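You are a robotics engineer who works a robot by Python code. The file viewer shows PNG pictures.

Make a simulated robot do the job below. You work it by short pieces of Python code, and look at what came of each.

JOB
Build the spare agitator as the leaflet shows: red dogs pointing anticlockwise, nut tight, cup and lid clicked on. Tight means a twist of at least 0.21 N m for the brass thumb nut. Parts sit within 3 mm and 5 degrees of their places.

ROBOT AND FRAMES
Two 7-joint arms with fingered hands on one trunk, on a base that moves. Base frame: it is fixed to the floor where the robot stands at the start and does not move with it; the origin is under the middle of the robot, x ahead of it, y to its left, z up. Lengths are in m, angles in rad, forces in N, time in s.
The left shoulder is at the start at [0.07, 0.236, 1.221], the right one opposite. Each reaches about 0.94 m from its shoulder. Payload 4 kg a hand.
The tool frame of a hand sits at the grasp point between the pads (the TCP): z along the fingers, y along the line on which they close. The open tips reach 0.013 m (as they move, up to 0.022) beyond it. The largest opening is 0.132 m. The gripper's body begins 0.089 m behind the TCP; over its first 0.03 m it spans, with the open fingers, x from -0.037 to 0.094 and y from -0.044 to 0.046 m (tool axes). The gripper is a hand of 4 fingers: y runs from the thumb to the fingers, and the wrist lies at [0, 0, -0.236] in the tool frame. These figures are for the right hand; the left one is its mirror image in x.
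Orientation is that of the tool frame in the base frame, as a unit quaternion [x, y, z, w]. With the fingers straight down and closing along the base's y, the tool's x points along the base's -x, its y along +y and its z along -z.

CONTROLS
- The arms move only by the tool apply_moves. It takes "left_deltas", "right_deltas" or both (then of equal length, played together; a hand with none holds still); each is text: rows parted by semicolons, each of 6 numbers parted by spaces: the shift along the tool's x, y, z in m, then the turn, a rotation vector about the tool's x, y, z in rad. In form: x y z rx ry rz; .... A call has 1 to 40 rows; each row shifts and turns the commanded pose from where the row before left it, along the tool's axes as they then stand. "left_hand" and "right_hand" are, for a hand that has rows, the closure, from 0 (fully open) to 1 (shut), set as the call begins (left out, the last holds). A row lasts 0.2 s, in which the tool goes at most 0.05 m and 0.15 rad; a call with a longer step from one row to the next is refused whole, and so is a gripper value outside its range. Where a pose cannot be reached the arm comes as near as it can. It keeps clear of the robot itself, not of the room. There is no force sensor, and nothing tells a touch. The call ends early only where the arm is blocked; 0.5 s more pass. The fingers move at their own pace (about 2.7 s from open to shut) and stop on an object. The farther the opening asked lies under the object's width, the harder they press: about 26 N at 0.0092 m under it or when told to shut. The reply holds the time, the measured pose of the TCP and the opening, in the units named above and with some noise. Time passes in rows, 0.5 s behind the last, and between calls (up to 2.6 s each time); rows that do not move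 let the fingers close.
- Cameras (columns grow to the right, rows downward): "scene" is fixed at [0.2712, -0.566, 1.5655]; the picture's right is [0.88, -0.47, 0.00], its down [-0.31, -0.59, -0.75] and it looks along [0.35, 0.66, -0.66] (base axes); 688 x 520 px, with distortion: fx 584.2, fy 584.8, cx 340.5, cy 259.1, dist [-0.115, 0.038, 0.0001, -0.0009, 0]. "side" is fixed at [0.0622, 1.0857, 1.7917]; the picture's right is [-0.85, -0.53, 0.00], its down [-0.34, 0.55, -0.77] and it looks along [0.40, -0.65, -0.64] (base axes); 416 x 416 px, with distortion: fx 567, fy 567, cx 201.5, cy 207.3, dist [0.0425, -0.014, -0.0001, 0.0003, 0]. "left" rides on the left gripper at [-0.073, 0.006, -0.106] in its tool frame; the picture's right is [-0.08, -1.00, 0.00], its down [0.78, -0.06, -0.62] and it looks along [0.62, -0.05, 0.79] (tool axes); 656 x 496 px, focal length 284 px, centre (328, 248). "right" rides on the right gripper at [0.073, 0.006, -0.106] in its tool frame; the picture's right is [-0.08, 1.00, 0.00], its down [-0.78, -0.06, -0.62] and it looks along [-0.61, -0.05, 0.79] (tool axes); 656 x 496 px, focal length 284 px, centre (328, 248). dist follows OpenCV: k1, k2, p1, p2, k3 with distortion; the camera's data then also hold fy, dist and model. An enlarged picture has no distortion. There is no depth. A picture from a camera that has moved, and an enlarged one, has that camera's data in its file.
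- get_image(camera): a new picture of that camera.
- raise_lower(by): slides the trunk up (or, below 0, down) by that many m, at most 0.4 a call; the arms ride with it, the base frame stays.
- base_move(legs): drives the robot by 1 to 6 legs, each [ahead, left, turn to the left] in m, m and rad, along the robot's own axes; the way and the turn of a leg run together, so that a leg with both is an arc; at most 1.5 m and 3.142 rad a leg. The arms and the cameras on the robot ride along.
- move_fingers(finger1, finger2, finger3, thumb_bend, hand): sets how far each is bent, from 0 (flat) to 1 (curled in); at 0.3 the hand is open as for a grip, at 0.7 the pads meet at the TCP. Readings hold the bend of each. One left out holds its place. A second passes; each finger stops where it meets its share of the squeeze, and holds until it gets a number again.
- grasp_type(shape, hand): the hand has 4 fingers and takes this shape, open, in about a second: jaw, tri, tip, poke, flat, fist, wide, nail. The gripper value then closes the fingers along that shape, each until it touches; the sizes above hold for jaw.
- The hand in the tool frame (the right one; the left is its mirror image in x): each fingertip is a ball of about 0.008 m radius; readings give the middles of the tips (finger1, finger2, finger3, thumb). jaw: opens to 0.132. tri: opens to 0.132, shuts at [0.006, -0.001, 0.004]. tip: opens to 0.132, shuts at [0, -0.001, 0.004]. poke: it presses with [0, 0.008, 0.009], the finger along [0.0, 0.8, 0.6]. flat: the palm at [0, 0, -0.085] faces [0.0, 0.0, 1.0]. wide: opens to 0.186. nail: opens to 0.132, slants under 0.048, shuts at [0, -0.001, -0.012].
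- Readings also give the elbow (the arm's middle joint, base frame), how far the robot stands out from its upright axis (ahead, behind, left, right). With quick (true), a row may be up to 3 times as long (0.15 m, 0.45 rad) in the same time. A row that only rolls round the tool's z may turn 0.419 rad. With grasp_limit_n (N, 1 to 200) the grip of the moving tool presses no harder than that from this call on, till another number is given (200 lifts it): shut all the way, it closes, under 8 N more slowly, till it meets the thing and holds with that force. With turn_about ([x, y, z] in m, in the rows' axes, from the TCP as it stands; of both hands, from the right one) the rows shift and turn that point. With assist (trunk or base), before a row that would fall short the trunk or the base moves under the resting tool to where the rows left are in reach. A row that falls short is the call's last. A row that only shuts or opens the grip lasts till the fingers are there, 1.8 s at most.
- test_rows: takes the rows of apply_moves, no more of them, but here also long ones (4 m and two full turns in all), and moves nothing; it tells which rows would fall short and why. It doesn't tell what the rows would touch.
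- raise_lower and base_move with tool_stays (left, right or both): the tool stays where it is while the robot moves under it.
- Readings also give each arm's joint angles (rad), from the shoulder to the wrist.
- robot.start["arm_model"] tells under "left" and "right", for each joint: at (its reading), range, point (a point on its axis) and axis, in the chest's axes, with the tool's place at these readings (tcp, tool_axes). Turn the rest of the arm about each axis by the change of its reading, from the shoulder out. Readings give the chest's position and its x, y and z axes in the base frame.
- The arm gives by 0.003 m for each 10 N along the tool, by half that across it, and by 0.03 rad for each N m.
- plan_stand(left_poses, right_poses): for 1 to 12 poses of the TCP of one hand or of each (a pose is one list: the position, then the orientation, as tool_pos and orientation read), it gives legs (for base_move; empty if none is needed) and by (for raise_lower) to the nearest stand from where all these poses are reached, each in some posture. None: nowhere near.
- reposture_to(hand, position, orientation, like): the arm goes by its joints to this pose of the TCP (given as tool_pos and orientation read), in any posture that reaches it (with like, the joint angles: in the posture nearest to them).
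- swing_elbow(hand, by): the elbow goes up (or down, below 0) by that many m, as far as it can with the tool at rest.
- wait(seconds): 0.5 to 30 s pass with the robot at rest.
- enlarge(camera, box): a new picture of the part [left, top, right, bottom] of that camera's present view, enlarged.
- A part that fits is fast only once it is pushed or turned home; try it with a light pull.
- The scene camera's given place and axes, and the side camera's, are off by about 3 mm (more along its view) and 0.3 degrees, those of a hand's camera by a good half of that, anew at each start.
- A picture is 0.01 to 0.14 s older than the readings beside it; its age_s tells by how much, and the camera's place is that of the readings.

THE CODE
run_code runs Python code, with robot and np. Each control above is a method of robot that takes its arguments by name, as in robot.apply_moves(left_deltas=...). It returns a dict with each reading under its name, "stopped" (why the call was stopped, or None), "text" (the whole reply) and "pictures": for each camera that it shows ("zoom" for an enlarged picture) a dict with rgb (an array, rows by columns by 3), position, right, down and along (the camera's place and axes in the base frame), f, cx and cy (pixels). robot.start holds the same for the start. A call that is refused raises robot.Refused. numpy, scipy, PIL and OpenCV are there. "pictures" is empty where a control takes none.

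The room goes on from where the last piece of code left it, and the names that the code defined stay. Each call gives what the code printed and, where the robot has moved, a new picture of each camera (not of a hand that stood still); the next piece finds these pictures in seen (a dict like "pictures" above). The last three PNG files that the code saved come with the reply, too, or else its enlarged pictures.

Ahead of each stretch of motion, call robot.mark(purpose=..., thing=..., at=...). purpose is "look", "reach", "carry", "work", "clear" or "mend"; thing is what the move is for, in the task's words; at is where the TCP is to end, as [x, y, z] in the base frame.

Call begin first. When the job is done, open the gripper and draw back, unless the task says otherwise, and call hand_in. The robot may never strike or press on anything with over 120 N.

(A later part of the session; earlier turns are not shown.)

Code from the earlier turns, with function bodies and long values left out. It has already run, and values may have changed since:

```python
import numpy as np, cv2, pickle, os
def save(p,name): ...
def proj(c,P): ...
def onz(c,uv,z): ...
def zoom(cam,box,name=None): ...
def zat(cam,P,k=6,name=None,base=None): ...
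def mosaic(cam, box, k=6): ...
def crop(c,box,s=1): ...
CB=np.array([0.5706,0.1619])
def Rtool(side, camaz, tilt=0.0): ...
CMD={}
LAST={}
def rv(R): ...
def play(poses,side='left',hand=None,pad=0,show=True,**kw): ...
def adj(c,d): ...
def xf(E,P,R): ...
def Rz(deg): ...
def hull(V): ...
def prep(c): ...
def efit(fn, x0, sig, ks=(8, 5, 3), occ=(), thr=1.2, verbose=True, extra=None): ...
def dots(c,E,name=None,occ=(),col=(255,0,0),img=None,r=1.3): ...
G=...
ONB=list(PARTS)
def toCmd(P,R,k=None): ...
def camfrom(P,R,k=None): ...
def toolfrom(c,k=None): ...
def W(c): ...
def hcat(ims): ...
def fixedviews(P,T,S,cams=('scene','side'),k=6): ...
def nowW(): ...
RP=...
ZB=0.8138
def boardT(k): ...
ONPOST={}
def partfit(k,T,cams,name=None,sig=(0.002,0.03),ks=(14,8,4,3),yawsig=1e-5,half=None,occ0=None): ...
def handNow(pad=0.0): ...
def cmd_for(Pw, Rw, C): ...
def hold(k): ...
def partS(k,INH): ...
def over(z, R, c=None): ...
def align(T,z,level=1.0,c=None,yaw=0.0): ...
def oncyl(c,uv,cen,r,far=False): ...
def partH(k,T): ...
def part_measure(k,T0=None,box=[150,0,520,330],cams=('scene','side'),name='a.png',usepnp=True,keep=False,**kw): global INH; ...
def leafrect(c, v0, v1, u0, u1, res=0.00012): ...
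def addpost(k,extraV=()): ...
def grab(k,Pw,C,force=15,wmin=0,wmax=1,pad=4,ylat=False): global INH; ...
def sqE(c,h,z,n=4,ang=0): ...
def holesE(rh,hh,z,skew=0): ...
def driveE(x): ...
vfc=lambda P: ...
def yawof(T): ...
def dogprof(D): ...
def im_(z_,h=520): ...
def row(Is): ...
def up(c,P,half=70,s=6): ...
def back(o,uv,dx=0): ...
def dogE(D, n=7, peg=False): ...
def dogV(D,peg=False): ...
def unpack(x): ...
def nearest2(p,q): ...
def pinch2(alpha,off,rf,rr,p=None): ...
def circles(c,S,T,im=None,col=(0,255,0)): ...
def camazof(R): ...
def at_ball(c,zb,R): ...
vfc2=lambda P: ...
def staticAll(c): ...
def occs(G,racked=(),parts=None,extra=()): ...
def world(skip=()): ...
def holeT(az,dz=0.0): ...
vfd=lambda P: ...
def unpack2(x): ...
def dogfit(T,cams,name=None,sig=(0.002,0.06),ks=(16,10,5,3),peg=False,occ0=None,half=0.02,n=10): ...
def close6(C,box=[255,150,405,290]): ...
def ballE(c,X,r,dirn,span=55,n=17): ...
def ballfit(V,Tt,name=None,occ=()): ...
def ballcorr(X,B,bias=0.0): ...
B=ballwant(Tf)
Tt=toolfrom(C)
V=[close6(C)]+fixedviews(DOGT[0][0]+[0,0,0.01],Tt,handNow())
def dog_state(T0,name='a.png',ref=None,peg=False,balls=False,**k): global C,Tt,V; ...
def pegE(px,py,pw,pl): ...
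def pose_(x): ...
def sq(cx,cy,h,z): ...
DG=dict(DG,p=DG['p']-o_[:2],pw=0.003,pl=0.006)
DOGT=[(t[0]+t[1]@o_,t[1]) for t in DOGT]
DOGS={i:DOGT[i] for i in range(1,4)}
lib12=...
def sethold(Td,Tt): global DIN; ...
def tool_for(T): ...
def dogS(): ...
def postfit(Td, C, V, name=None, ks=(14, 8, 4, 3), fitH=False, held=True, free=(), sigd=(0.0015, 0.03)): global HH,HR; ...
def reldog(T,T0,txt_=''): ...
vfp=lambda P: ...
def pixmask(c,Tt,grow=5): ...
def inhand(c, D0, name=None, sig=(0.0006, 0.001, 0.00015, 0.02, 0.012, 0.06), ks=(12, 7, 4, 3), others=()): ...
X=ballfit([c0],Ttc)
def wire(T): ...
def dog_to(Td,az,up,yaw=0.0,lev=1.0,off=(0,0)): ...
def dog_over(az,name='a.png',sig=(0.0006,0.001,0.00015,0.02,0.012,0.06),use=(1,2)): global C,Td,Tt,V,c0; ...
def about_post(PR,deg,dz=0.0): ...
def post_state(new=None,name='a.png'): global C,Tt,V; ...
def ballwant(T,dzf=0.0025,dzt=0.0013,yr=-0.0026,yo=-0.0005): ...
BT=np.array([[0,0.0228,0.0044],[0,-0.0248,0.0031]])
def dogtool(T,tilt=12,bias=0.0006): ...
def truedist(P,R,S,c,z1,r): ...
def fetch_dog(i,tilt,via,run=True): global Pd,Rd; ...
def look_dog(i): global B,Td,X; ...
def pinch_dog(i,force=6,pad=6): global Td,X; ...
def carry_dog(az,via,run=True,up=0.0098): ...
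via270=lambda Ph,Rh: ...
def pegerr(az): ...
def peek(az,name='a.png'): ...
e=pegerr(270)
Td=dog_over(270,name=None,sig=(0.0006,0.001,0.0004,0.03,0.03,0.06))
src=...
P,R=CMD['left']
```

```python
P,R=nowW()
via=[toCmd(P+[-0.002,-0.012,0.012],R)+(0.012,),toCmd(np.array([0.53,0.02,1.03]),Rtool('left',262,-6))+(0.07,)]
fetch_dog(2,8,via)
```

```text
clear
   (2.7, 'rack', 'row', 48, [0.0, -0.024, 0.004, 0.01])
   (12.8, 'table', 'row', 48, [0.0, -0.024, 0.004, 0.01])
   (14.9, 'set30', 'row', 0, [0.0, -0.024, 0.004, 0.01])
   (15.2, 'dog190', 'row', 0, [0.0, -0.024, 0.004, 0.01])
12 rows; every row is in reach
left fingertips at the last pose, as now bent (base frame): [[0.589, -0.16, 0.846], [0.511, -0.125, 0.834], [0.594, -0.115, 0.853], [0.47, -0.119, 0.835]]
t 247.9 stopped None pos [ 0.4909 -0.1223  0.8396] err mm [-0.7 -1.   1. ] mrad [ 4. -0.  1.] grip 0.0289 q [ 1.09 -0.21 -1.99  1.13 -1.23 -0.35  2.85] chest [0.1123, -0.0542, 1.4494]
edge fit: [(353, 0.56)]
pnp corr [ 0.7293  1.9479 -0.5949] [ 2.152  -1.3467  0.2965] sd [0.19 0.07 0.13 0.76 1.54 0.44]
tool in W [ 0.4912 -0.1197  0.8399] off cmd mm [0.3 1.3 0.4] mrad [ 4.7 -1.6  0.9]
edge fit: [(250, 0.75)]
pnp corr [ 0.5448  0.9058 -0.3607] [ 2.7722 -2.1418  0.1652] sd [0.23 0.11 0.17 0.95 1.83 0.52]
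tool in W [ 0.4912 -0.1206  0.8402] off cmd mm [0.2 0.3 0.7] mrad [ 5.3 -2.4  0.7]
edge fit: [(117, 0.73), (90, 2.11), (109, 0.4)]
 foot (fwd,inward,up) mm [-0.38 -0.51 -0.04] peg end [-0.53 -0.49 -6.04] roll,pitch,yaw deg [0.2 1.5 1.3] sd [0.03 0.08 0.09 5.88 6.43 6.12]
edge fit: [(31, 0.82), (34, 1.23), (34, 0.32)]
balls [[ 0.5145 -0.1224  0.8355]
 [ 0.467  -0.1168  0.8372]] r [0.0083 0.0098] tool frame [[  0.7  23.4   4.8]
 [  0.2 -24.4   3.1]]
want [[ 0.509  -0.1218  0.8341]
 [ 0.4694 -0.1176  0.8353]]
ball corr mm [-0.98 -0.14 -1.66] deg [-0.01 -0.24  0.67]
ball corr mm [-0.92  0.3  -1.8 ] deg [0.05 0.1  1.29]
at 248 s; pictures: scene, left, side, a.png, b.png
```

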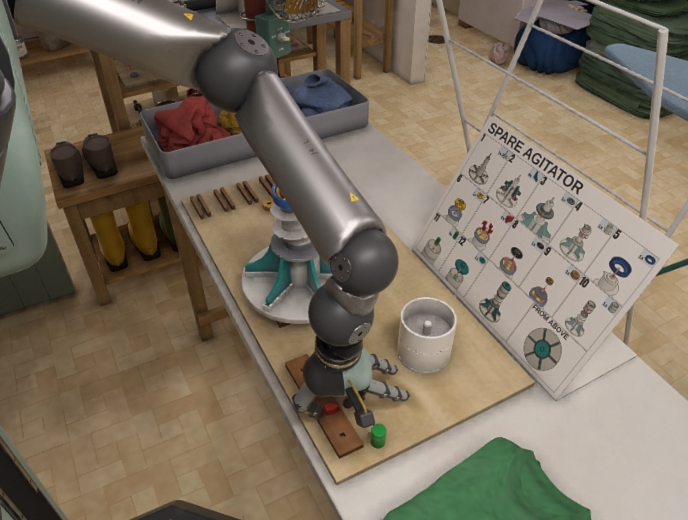

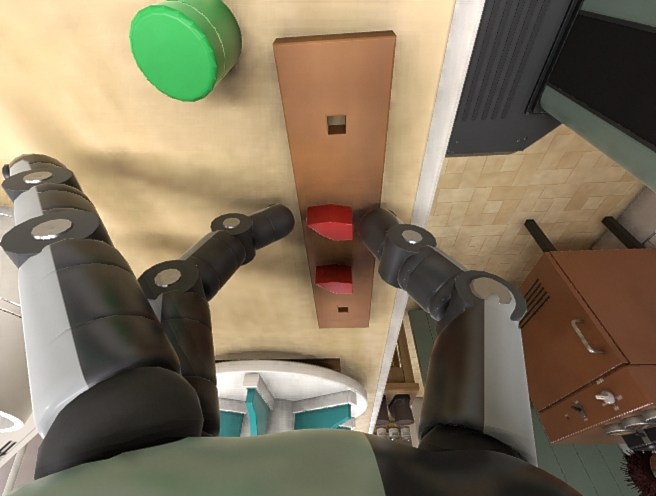

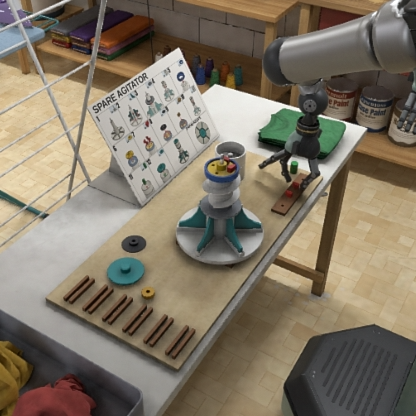

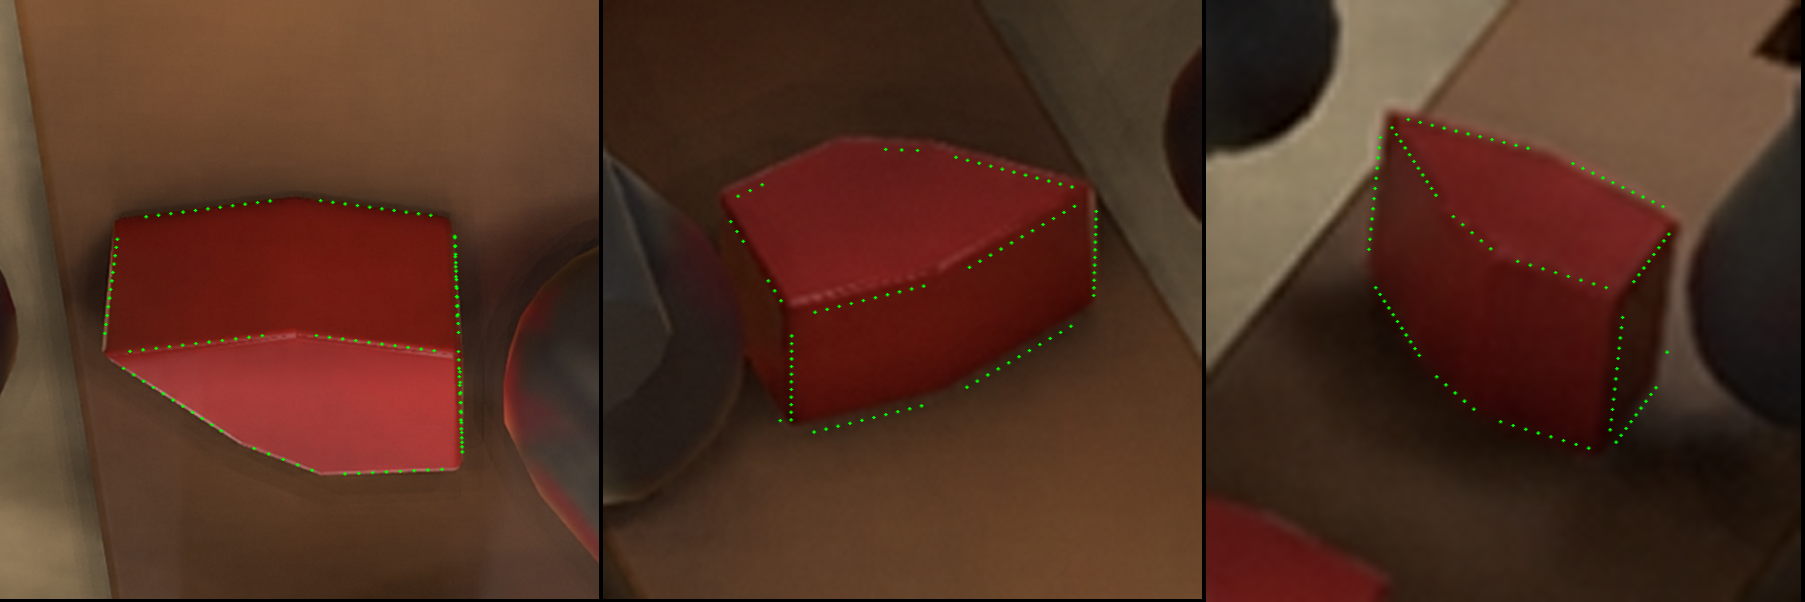

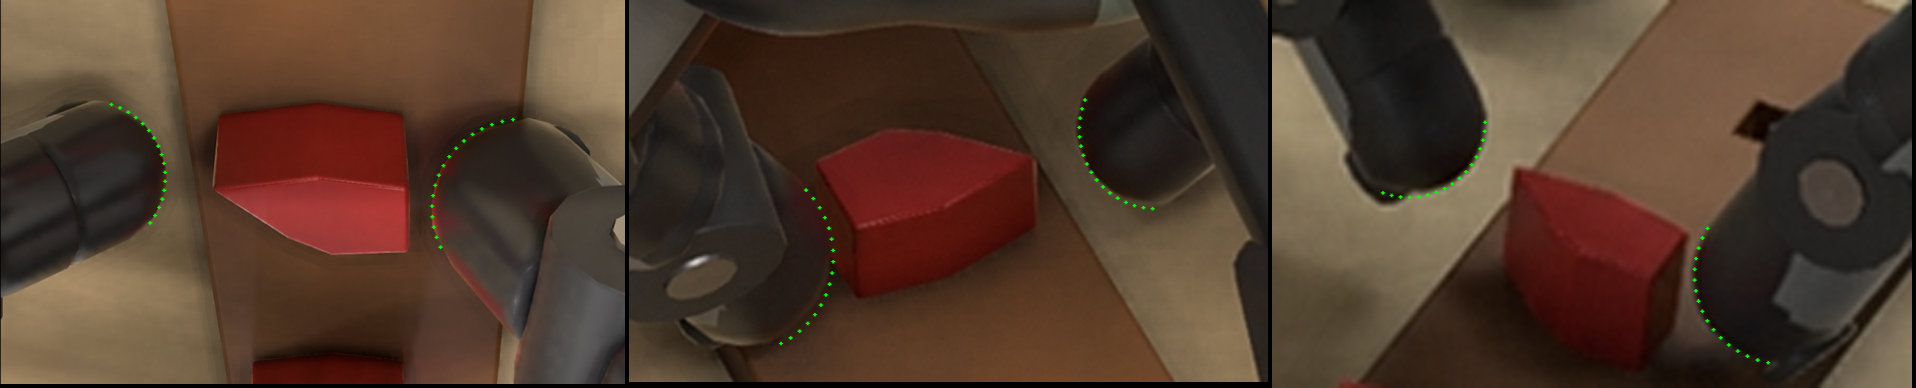

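```python
lib20='''
def rackcam(ids,C0=None):
    T=nowW(); c=dict(mosaic('left',[255,90,405,330],k=6)); prep(c); c.update(camfrom(*T) if C0 is None else {k:C0[k] for k in ('position','right','down','along')}); c=pixmask(c,T)
    Ts=[(DOGT[i][0]+[0,0,0.0003],DOGT[i][1]) for i in ids]; E=[xf(dogE(DG,14),*t) for t in Ts]
    E+=[sq(0.48551+(DOGT[i][0][0]-DOGT[0][0][0]),DOGT[i][0][1],0.00352,0.8233) for i in range(4) if i not in DOGS and i not in ids and i!=HELD]
    E=np.vstack(E); oc=[hull(xf(dogV(DG)[0],*t))+[0,0,0,-0.0003] for t in Ts]
    x=efit(lambda x:[(adj(c,x),E)],np.zeros(6),[0.0015]*3+[0.002]*3,(30,18,8,4,3),oc); return adj(c,x)
HELD=None
def look_dog(i):
    global Td,X,B,V,Tt
    c=rackcam([k for k in DOGS if k<10]); Tt=toolfrom(c); print('tool',Tt[0],'off cmd',((Tt[0]-nowW()[0])*1000).round(1))
    V=[c]+fixedviews(DOGT[i][0]+[0,0,0.005],Tt,handNow()); t=DOGS.pop(i)
    Td=dogfit((t[0]+[0,0,0.0003],t[1]),V,'a.png',ks=(6,5,4,3)); DOGS[i]=t; reldog(Td,t); X=ballfit(V,Tt,'b.png')
    B=ballwant((Td[0]*[1,1,0]+[0,0,0.8235],Rz(yawof(Td)))); print('want',B); ballcorr(X,B,0.0006)
    ballcorr(xf(np.c_[BT[:,0],((X-Tt[0])@Tt[1])[:,1],BT[:,2]],*Tt),B,0.0006)
'''
exec(lib20)
look_dog(2)
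Vg=fixedviews(np.r_[RP['green']['c'],ZB+0.02],nowW(),handNow()); ONB.remove('green'); Tg_=partfit('green',boardT('green'),Vg,'c.png',ks=(6,4,3,3)); ONB.append('green'); print(Tg_[0],RP['green']['c'],np.degrees(Tg_[1][:2,2]))
```

```text
edge fit: [(336, 0.5)]
tool [ 0.4912 -0.1194  0.8398] off cmd [ 0.8  2.4 -0.5]
edge fit: [(104, 0.23), (94, 0.25), (108, 0.23)]
 foot (fwd,inward,up) mm [-0.06  0.04  0.35] peg end [-0.09  0.08 -5.65] roll,pitch,yaw deg [0.4 0.3 0.2] sd [0.03 0.07 0.09 4.37 6.08 5.09]
edge fit: [(34, 0.58), (33, 0.76), (34, 0.67)]
balls [[ 0.5144 -0.1219  0.8359]
 [ 0.4673 -0.116   0.8373]] r [0.0083 0.0096] tool frame [[  0.1  23.3   3.9]
 [ -0.2 -24.1   2.5]]
want [[ 0.5092 -0.1217  0.8341]
 [ 0.4696 -0.1167  0.8353]]
ball corr mm [-0.85 -0.31 -1.92] deg [-0.01 -0.08 -0.1 ]
ball corr mm [-0.87 -0.44 -1.42] deg [ 0.   -0.01  0.16]
edge fit: [(50, 0.27), (54, 0.37)]
[ 0.5277 -0.1886  0.8138] (np.float64(0.5275322690017347), np.float64(-0.18883282284669153)) [-0.1095 -0.7253]
at 248 s; pictures: a.png, b.png, c.png
```

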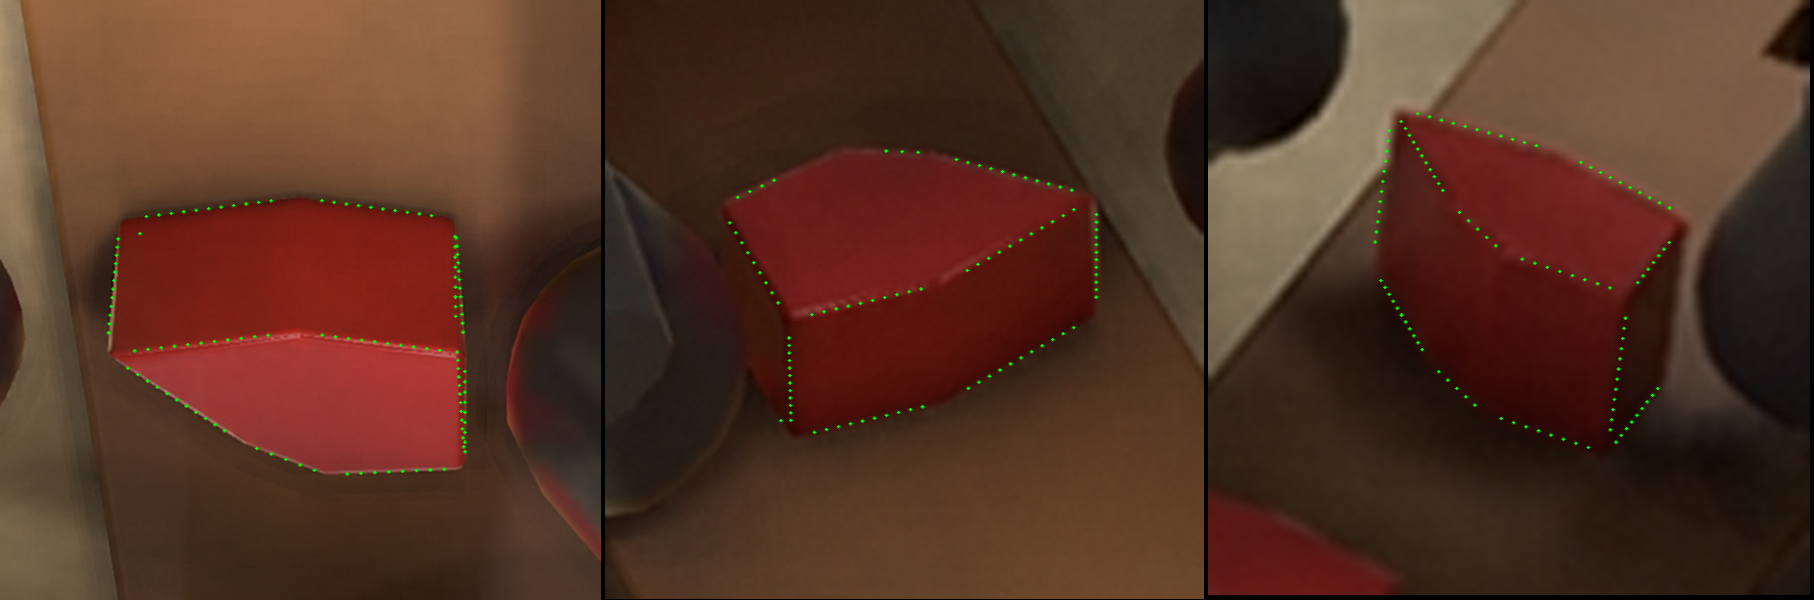

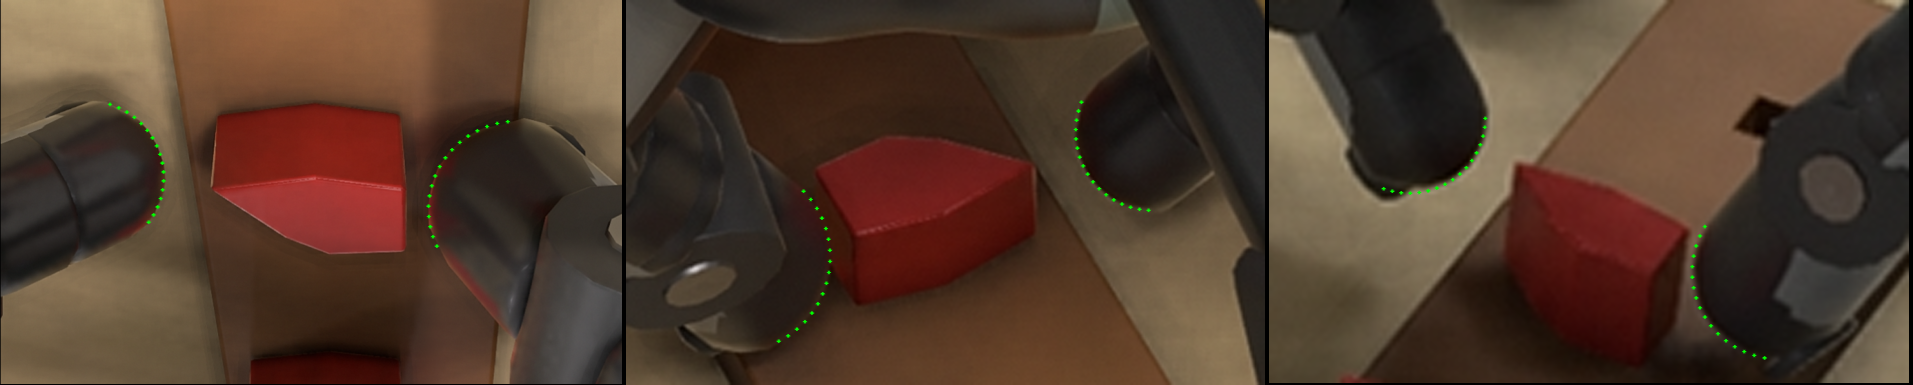

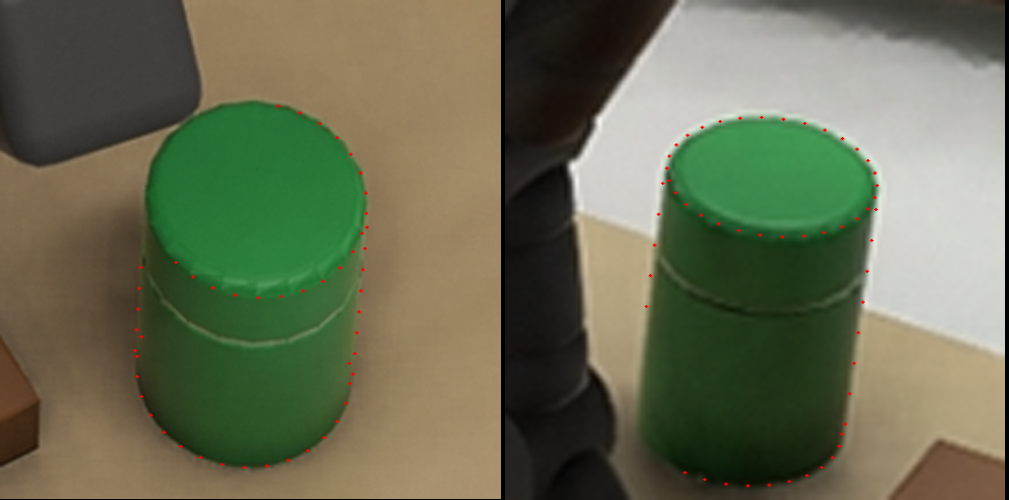

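```python
lib21='''
def pinch_dog(i,force=6,pad=6):
    global Td,X,V,Tt,HELD
    Xm=(X+xf(np.c_[BT[:,0],((X-Tt[0])@Tt[1])[:,1],BT[:,2]],*Tt))/2
    play([ballcorr(Xm,B+[0,0,0.0002],0.0006)],hand=1.0,pad=pad,grasp_limit_n=force); print(LAST['left_fingertips'])
    DOGS.pop(i); HELD=i; c=rackcam([k for k in DOGS if k<10]) if any(k<10 for k in DOGS) else rackcam([])
    Tt=toolfrom(c); V=[c]+fixedviews(DOGT[i][0]+[0,0,0.005],Tt,handNow())
    Td=dogfit(Td,V,'a.png'); reldog(Td,DOGT[i]); X=ballfit(V,Tt); print('balls in dog frame',((X-Td[0])@Td[1]*1000).round(1)); sethold(Td,Tt); HELD=None
'''
exec(lib21)
pinch_dog(2)
```

```text
ball corr mm [-0.86 -0.38 -1.47] deg [-0.   -0.04  0.03]
t 249.8 stopped None pos [ 0.4916 -0.1233  0.8373] err mm [ 0.9 -1.7  0.2] mrad [4. 0. 0.] grip 0.017 q [ 1.08 -0.21 -1.99  1.13 -1.23 -0.35  2.85] chest [0.1122, -0.0541, 1.4494]
[[-0.0229, 0.0862, 0.001], [0.0004, 0.017, 0.0045], [0.0231, 0.0824, 0.0008], [-0.0002, -0.0184, 0.0037]]
edge fit: [(182, 0.63)]
edge fit: [(46, 0.43), (23, 3.17), (89, 0.44)]
 foot (fwd,inward,up) mm [ 0.59 -1.03 -0.06] peg end [ 0.44 -0.99 -6.05] roll,pitch,yaw deg [0.4 1.3 4.9] sd [ 0.1   0.1   0.1  10.26 12.77 12.7 ]
edge fit: [(26, 1.06), (29, 0.8), (30, 1.11)]
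balls [[ 0.5077 -0.124   0.8355]
 [ 0.4723 -0.1192  0.8359]] r [0.0085 0.0099] tool frame [[  2.1  17.2   6. ]
 [  2.1 -18.4   5.8]]
balls in dog frame [[ 20.5 -10.7  12.9]
 [-14.4  -2.8  12.4]]
at 250 s; pictures: scene, left, side, a.png
```

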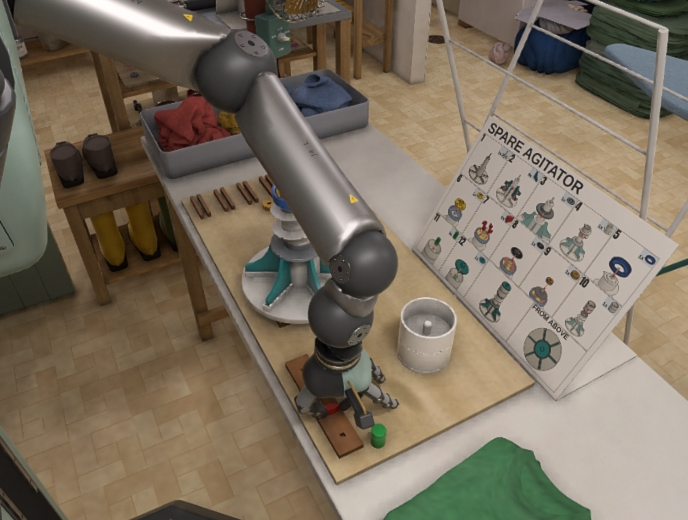

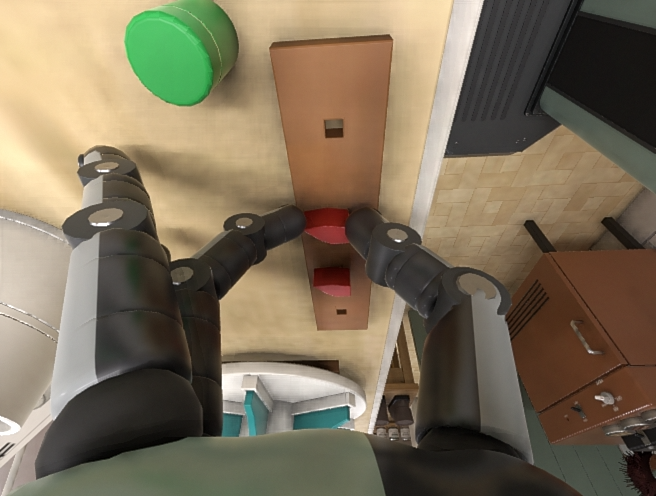

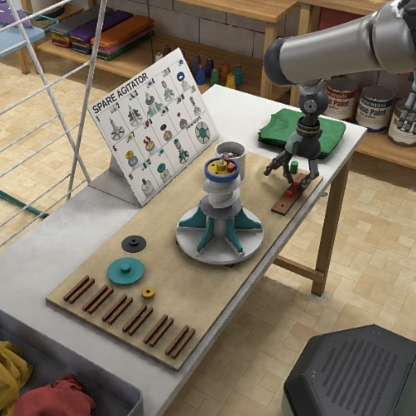

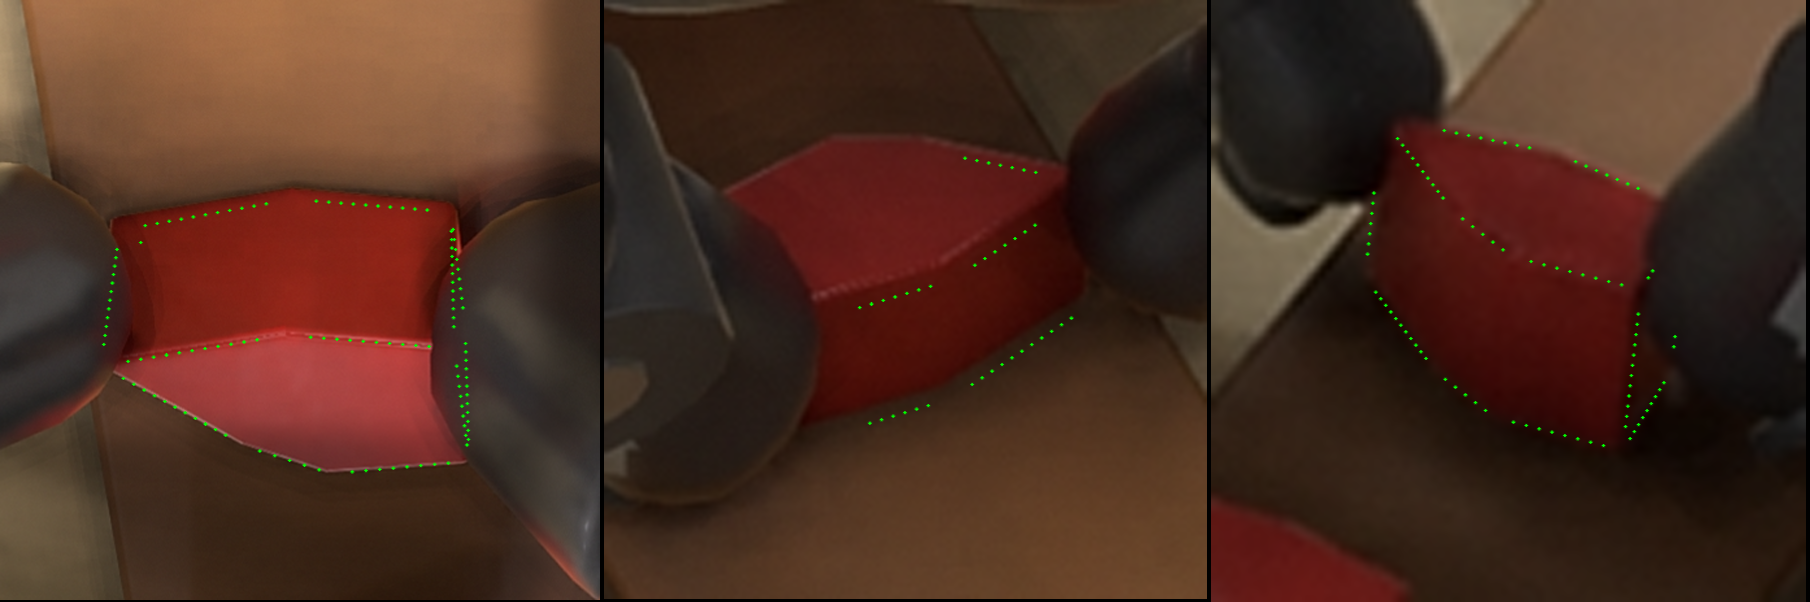

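```python
lib22='''
def rack_hold(i,T0,name='a.png'):
    global Td,X,V,Tt
    Tn=nowW(); Tn=(Tn[0]+[0.0005,0.0018,0],Tn[1]); Vf=fixedviews(DOGT[i][0]+[0,0,0.005],Tn,handNow())
    Vf=[dict(c,spheres=np.c_[c['spheres'][:,:3],c['spheres'][:,3]-0.0015]) for c in Vf]
    Td=dogfit(T0,Vf,None,ks=(8,6,4,3))
    c=dict(mosaic('left',[255,90,405,330],k=6)); prep(c); c.update(camfrom(*Tn)); c=pixmask(c,Tn)
    Ts=[Td]+[(DOGT[k][0]+[0,0,0.0003],DOGT[k][1]) for k in DOGS if k<10]
    E=np.vstack([xf(dogE(DG,14),*t) for t in Ts]+[sq(0.48551+(DOGT[k][0][0]-DOGT[0][0][0]),DOGT[k][0][1],0.00352,0.8233) for k in range(4) if k not in DOGS and k!=i])
    oc=[hull(xf(dogV(DG)[0],*t))+[0,0,0,-0.0003] for t in Ts]
    x=efit(lambda x:[(adj(c,x),E)],np.zeros(6),[0.0015]*3+[0.002]*3,(24,14,8,4,3),oc); c=adj(c,x); Tt=toolfrom(c); print('tool',Tt[0],'off cmd',((Tt[0]-nowW()[0])*1000).round(1))
    V=[c]+Vf; Td=dogfit(Td,V,name,ks=(6,5,4,3)); reldog(Td,DOGT[i]); X=ballfit(V,Tt); print('balls in dog frame',((X-Td[0])@Td[1]*1000).round(1)); sethold(Td,Tt)
def pinch_dog(i,force=6,pad=6):
    Xm=(X+xf(np.c_[BT[:,0],((X-Tt[0])@Tt[1])[:,1],BT[:,2]],*Tt))/2
    play([ballcorr(Xm,B+[0,0,0.0002],0.0006)],hand=1.0,pad=pad,grasp_limit_n=force); print(LAST['left_fingertips'])
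    DOGS.pop(i); rack_hold(i,(DOGT[i][0]+[0.0003,0,0.0005],DOGT[i][1]))
'''
exec(lib22)
rack_hold(2,(DOGT[2][0]+[0.0003,0,0.0005],Rz(3)@DOGT[2][1]))
```

```text
edge fit: [(54, 0.11), (88, 0.16)]
edge fit: [(300, 0.67)]
tool [ 0.4901 -0.1202  0.8385] off cmd [-0.7  2.5  0.3]
edge fit: [(61, 0.15), (54, 0.22), (88, 0.24)]
 foot (fwd,inward,up) mm [ 0.42 -0.22  0.66] peg end [ 0.27 -0.22 -5.34] roll,pitch,yaw deg [0.  1.4 4.1] sd [ 0.07  0.08  0.09  4.88 11.96 10.32]
edge fit: [(31, 1.19), (32, 0.35), (31, 0.63)]
balls [[ 0.508  -0.1223  0.8347]
 [ 0.4724 -0.1177  0.8362]] r [0.0084 0.0098] tool frame [[ -0.2  18.    3.7]
 [ -0.2 -17.9   2.3]]
balls in dog frame [[ 21.2  -9.6  11.4]
 [-14.   -2.5  12. ]]
at 250 s; pictures: a.png
```

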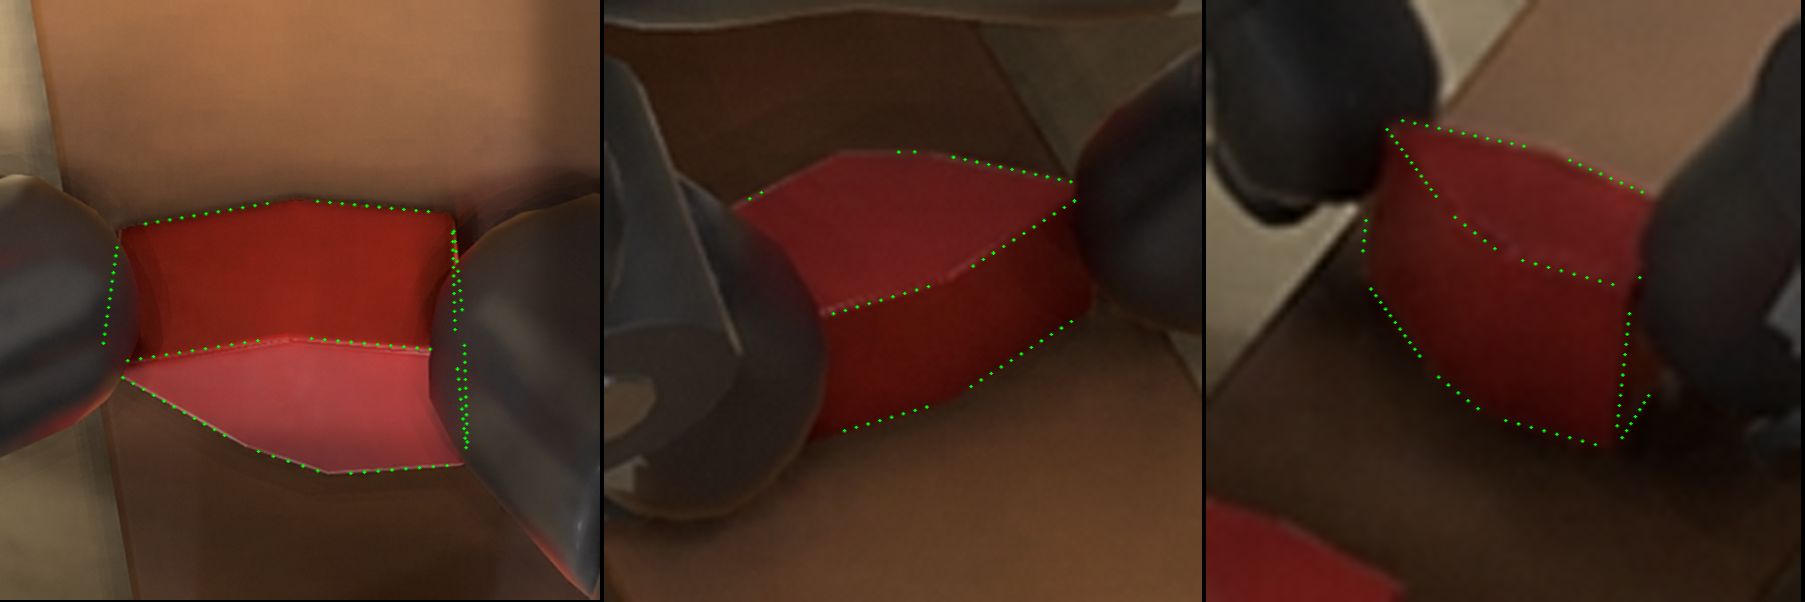

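```python
D_before=DIN; P,R=CMD['left']
robot.mark(purpose='carry',thing='red dog',at=tool_for(holeT(90))[0].tolist())
play([(P+[0,0,z],R) for z in (0.0007,0.0014,0.002)],pad=3)
rack_hold(2,(Td[0]+[0,0,0.002],Td[1])); print('slip',((DIN[0]-D_before[0])*1000).round(2),np.degrees(rv(D_before[1].T@DIN[1])).round(1))
```

```text
t 251.1 stopped None pos [ 0.4906 -0.123   0.8404] err mm [-0.1 -1.4  1.3] mrad [4. 0. 0.] grip 0.0168 q [ 1.09 -0.21 -1.99  1.14 -1.24 -0.35  2.86] chest [0.1122, -0.0541, 1.4494]
edge fit: [(59, 0.16), (86, 0.19)]
edge fit: [(307, 0.59)]
tool [ 0.4903 -0.1203  0.8407] off cmd [ 0.3  2.1 -0.3]
edge fit: [(62, 0.28), (59, 0.16), (85, 0.2)]
 foot (fwd,inward,up) mm [ 0.52 -0.29  2.83] peg end [ 0.35 -0.28 -3.16] roll,pitch,yaw deg [0.2 1.7 4.1] sd [ 0.07  0.08  0.1   4.98 12.66 10.82]
edge fit: [(32, 1.02), (33, 0.35), (32, 0.59)]
balls [[ 0.5081 -0.1224  0.837 ]
 [ 0.4726 -0.118   0.8385]] r [0.0083 0.0098] tool frame [[ -0.2  17.9   3.6]
 [ -0.4 -17.8   2.2]]
balls in dog frame [[ 21.1  -9.6  11.6]
 [-14.   -2.6  12.1]]
slip [ 0.01 -0.09  0.03] [0.1 0.3 0. ]
at 251 s; pictures: scene, side, a.png
```

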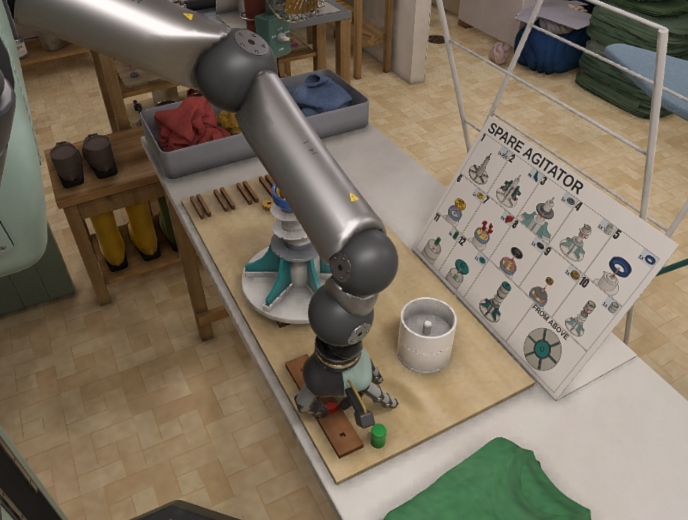

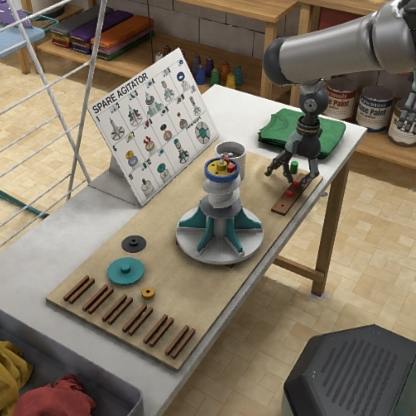

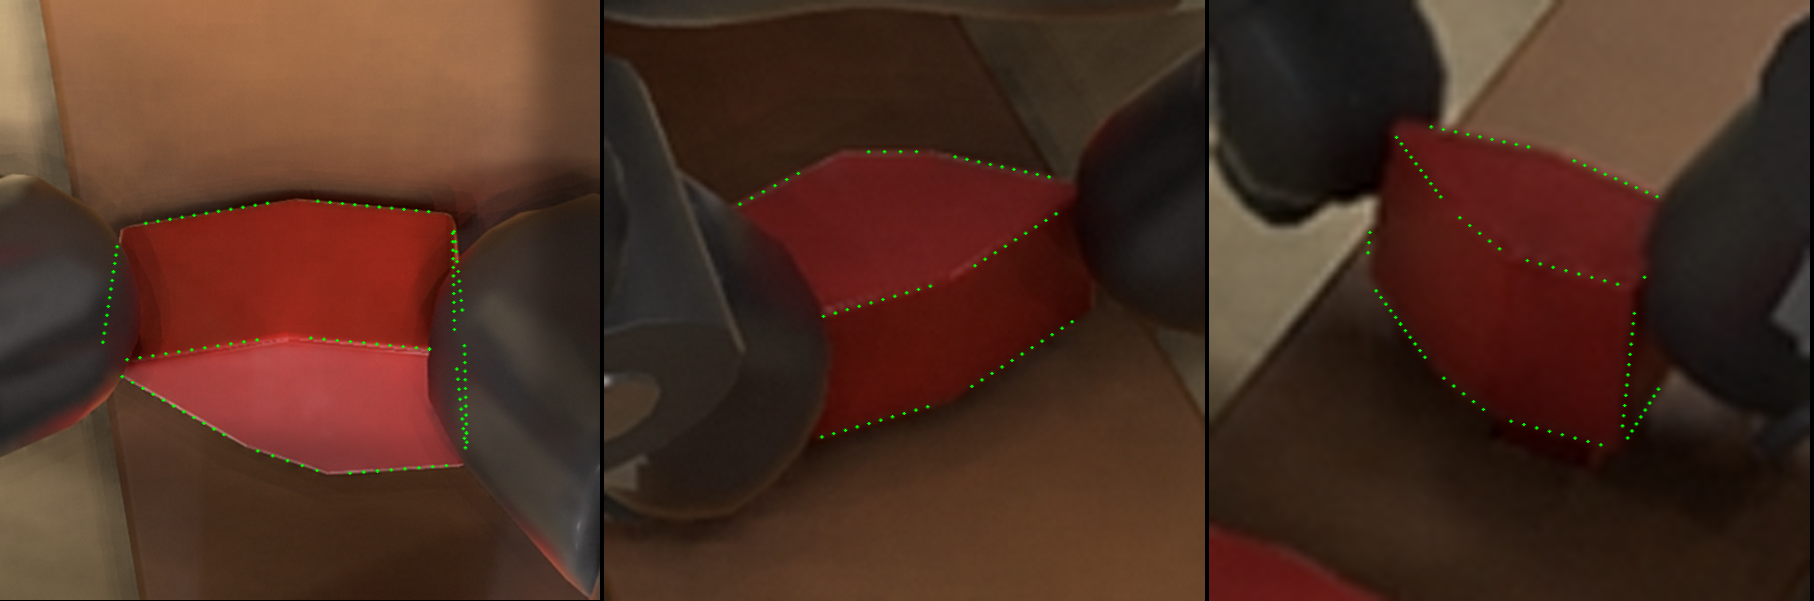

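```python
via90=lambda Ph,Rh:[toCmd(np.array([0.515,0.02,1.0]),Rtool('left',205,4))+(0.06,),toCmd(np.array([0.535,0.16,1.09]),Rtool('left',140,6))+(0.04,),toCmd(Ph+[-0.008,0.004,0.036],Rh)+(0.015,)]
if carry_dog(90,via90): Td=dog_over(90,name=None,sig=(0.0006,0.001,0.0004,0.03,0.03,0.06)); peek(90)
```

```text
clear
   (0.8, 'set28', 'row', 75, [-0.001, -0.007, 0.021, 0.0])
   (1.5, 'dog190', 'row', 41, [-0.0, -0.018, 0.004, 0.01])
   (3.8, 'set29', 'row', 75, [-0.001, -0.007, 0.021, 0.0])
   (6.3, 'set30', 'row', 74, [0.008, -0.003, 0.016, 0.0])
   (8.5, 'bolt', 'row', 61, [-0.0, -0.018, 0.004, 0.01])
30 rows; every row is in reach
left fingertips at the last pose, as now bent (base frame): [[0.487, 0.226, 1.051], [0.55, 0.191, 1.048], [0.484, 0.18, 1.055], [0.585, 0.185, 1.048]]
t 257.4 stopped None pos [0.567  0.1877 1.054 ] err mm [-0.5 -2.5  2.3] mrad [4. 4. 1.] grip 0.0002 q [ 1.82  0.86 -2.18  1.96 -1.02  0.11 -0.69] chest [0.112, -0.0516, 1.4478]
edge fit: [(668, 0.65)]
pnp corr [ 0.2224  0.6835 -0.9836] [-0.199  -1.0008  0.3444] sd [0.1  0.11 0.13 0.38 0.37 0.42]
tool in W [0.5673 0.189  1.0535] off cmd mm [-0.  -1.4  0.9] mrad [2.4 1.8 1. ]
edge fit: [(128, 0.55), (379, 0.45), (69, 0.27)]
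ring [ 0.4  -1.07]
carrier [0.37 0.15] yaw -89.99 cam offs [ 0.1  0.3 -0.2 -0.6  0.6  0.2 -0.  -0.2 -0.3  0.   0.1 -0.1]
  dog at 180 [0.05 0.14 0.  ] yaw in hole -2.4
  dog at 270 [0.21 0.14 0.  ] yaw in hole 2.4
edge fit: [(10, 0.63), (58, 0.61), (5, 0.52)]
slip (fwd,in,up) mm [0.28 0.1  0.15] deg [-3.8  2.6 -2.3]
rel hole foot (fwd,inward,up) mm [ 0.06  0.96 10.61] peg end [-0.2   0.55  4.63] roll,pitch,yaw deg [-4.   2.4 -0.7] sd [ 0.2   0.17  0.12 17.09 14.64 27.45]
at 257 s; pictures: scene, left, side, a.png
```

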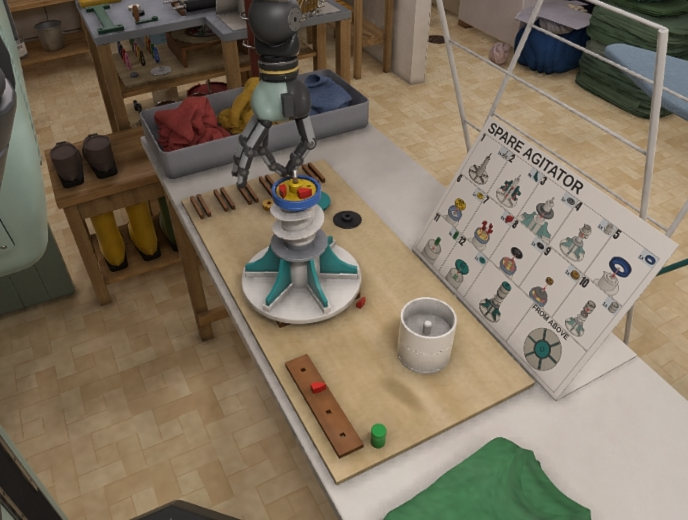

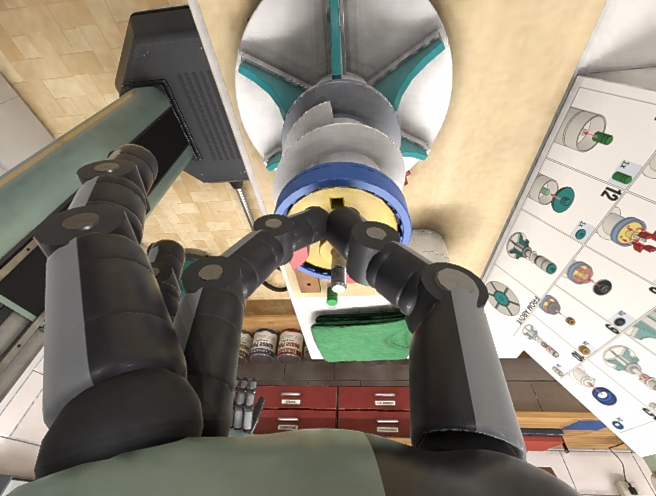

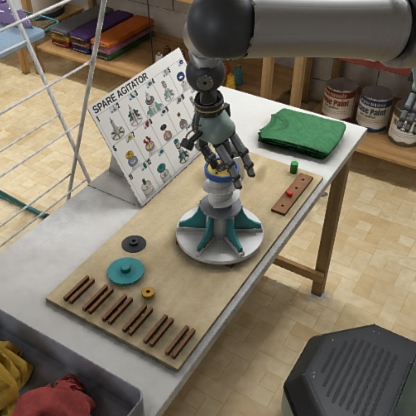

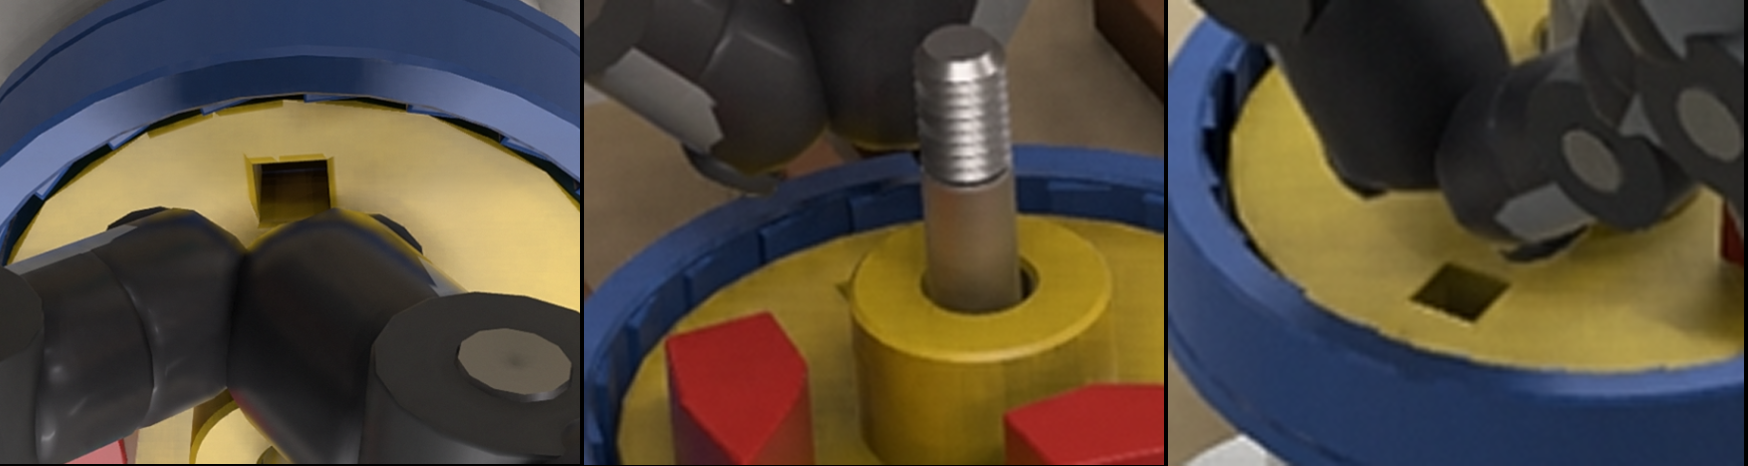

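```python
sc_=W(zoom('scene',[305,260,420,346]))
p_=onz(sc_,np.array([338,255.]),0.82); print(p_)
Vs=[W(zat(cam,p_,k=6)) for cam in ('scene','side')]
lz=zoom('left',[370,140,450,210])
ims=[]
for c in Vs:
    u=proj(c,p_)[0]; ims.append(crop(c,[u[0]-100,u[1]-80,u[0]+100,u[1]+80],4)['rgb'])
save(hcat(ims),'a.png'); save(lz['rgb'],'b.png'); save(sc_['rgb'],'c.png')
```

```text
[0.639  0.0485 0.82  ]
at 257 s; pictures: a.png, b.png, c.png
```

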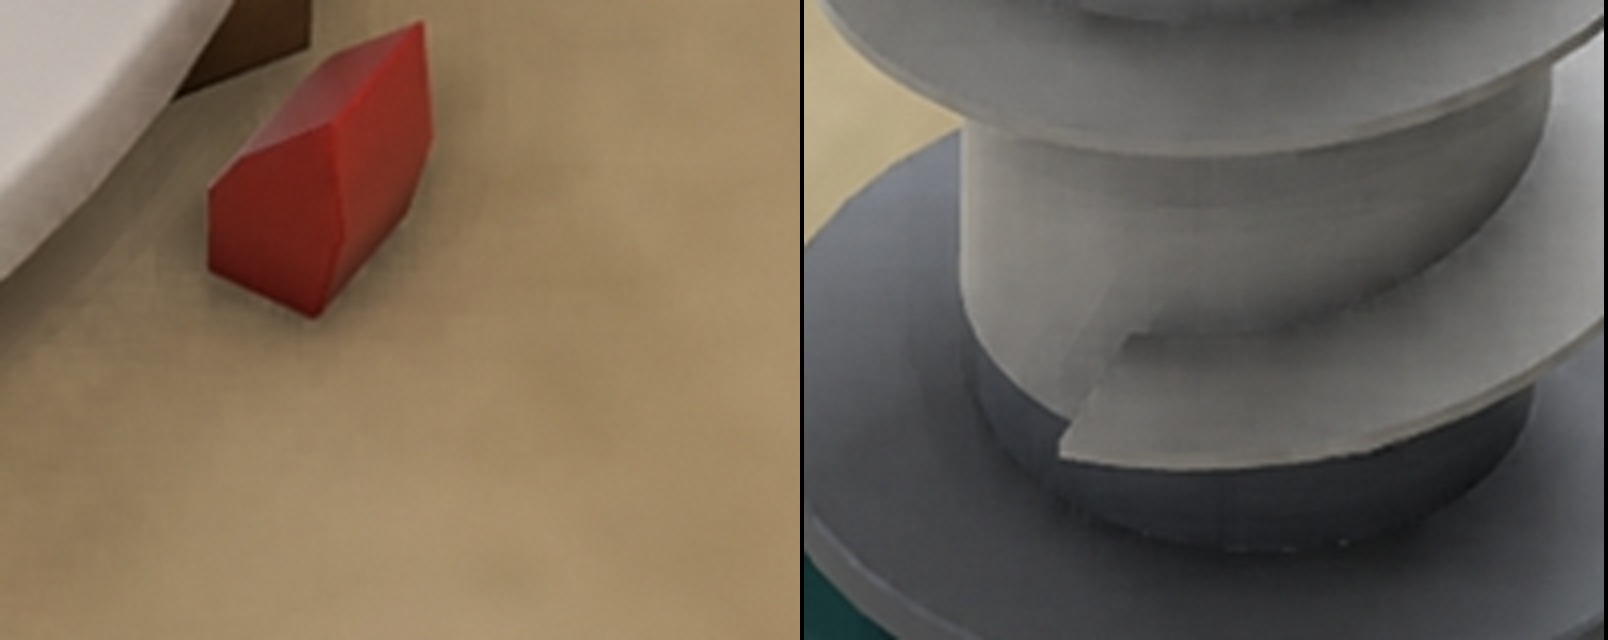

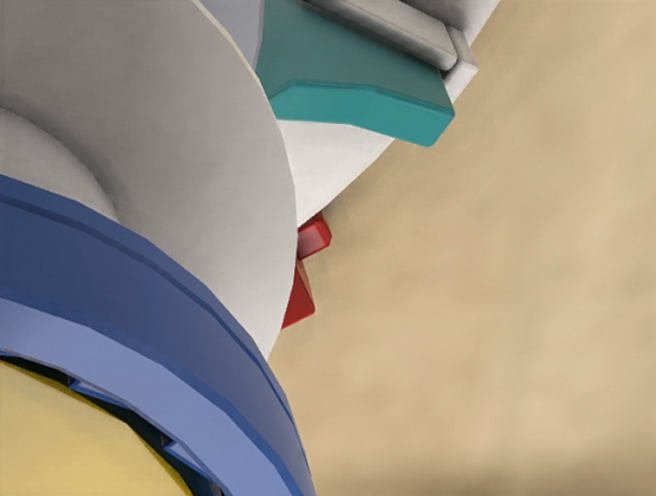

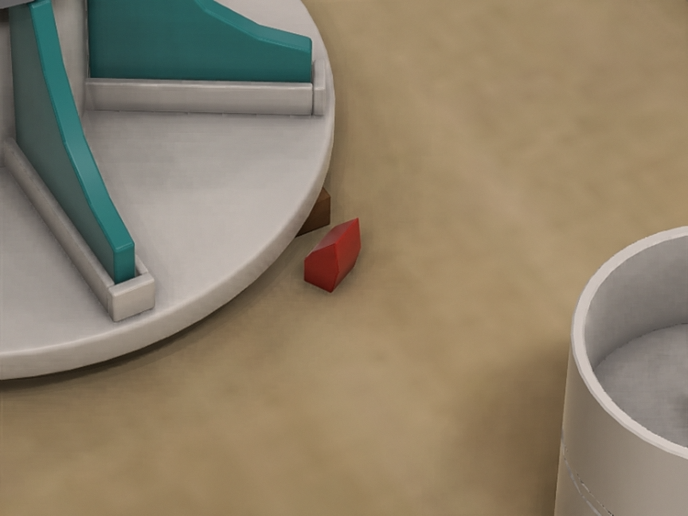

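```python
cS=Vs[0]; u0=proj(cS,p_)[0]
def bk(uv): return (np.array(uv)+0.5)/4-0.5+np.array([u0[0]-100,u0[1]-80])
A_=onz(cS,bk((317,318)),ZB); F_=onz(cS,bk((210,268)),ZB); print(A_,F_,np.linalg.norm(A_-F_))
yv=(F_-A_)/np.linalg.norm(F_-A_); xv=np.array([0,0,1.]); zv=np.cross(xv,yv); Rf=np.c_[xv,yv,zv]; print('top face normal az',np.degrees(np.arctan2(zv[1],zv[0])))
Pf=(A_+F_)/2-Rf@np.array([DG['p'][0,0],0,DG['h']])
def onTail(x): R=Rz(np.degrees(x[2]))@Rf; return Pf+[x[0],x[1],0],R
E_=dogE(DG,12,True); oc=[hull(xf(v,Pf,Rf))+[0,0,0,-0.0003] for v in dogV(DG,True)]
x=efit(lambda x:[(cS,xf(E_,*onTail(x)))],np.zeros(3),[0.001,0.001,0.1],(6,4,3),oc); TF=onTail(x)
print(TF[0],'z az',np.degrees(np.arctan2(TF[1][1,2],TF[1][0,2])),'y az',np.degrees(np.arctan2(TF[1][1,1],TF[1][0,1])))
oc=[hull(xf(v,*TF))+[0,0,0,-0.0003] for v in dogV(DG,True)]
save(dots(crop(cS,[u0[0]-100,u0[1]-110,u0[0]+100,u0[1]+50],5),xf(E_,*TF),None,oc,col=(0,255,0)),'a.png')
print('disc',G['dr'],G['dz'],'dog radial range',np.linalg.norm(np.vstack([xf(v,*TF) for v in dogV(DG,True)])[:,:2]-CB,axis=1).round(4))
print('cradle corner',onz(cS,bk((310,47)),ZB),onz(cS,bk((175,98)),ZB))
```

```text
[0.6366 0.057  0.8138] [0.632  0.0653 0.8138] 0.009554197265641487
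top face normal az -151.3183108131326
edge fit: [(100, 0.31)]
[0.6455 0.0678 0.8198] z az -150.68832142321585 y az 119.31167857678416
disc 0.10929461759951412 0.836992949899116 dog radial range [0.1251 0.1238 0.1274 0.126  0.1262 0.1249 0.1184 0.117  0.1155 0.114  0.1156 0.1141 0.1243 0.1232 0.1184 0.1173 0.1243 0.1232 0.1184 0.1173]
cradle corner [0.6503 0.0823 0.8138] [0.6384 0.0824 0.8138]
at 257 s; pictures: a.png
```

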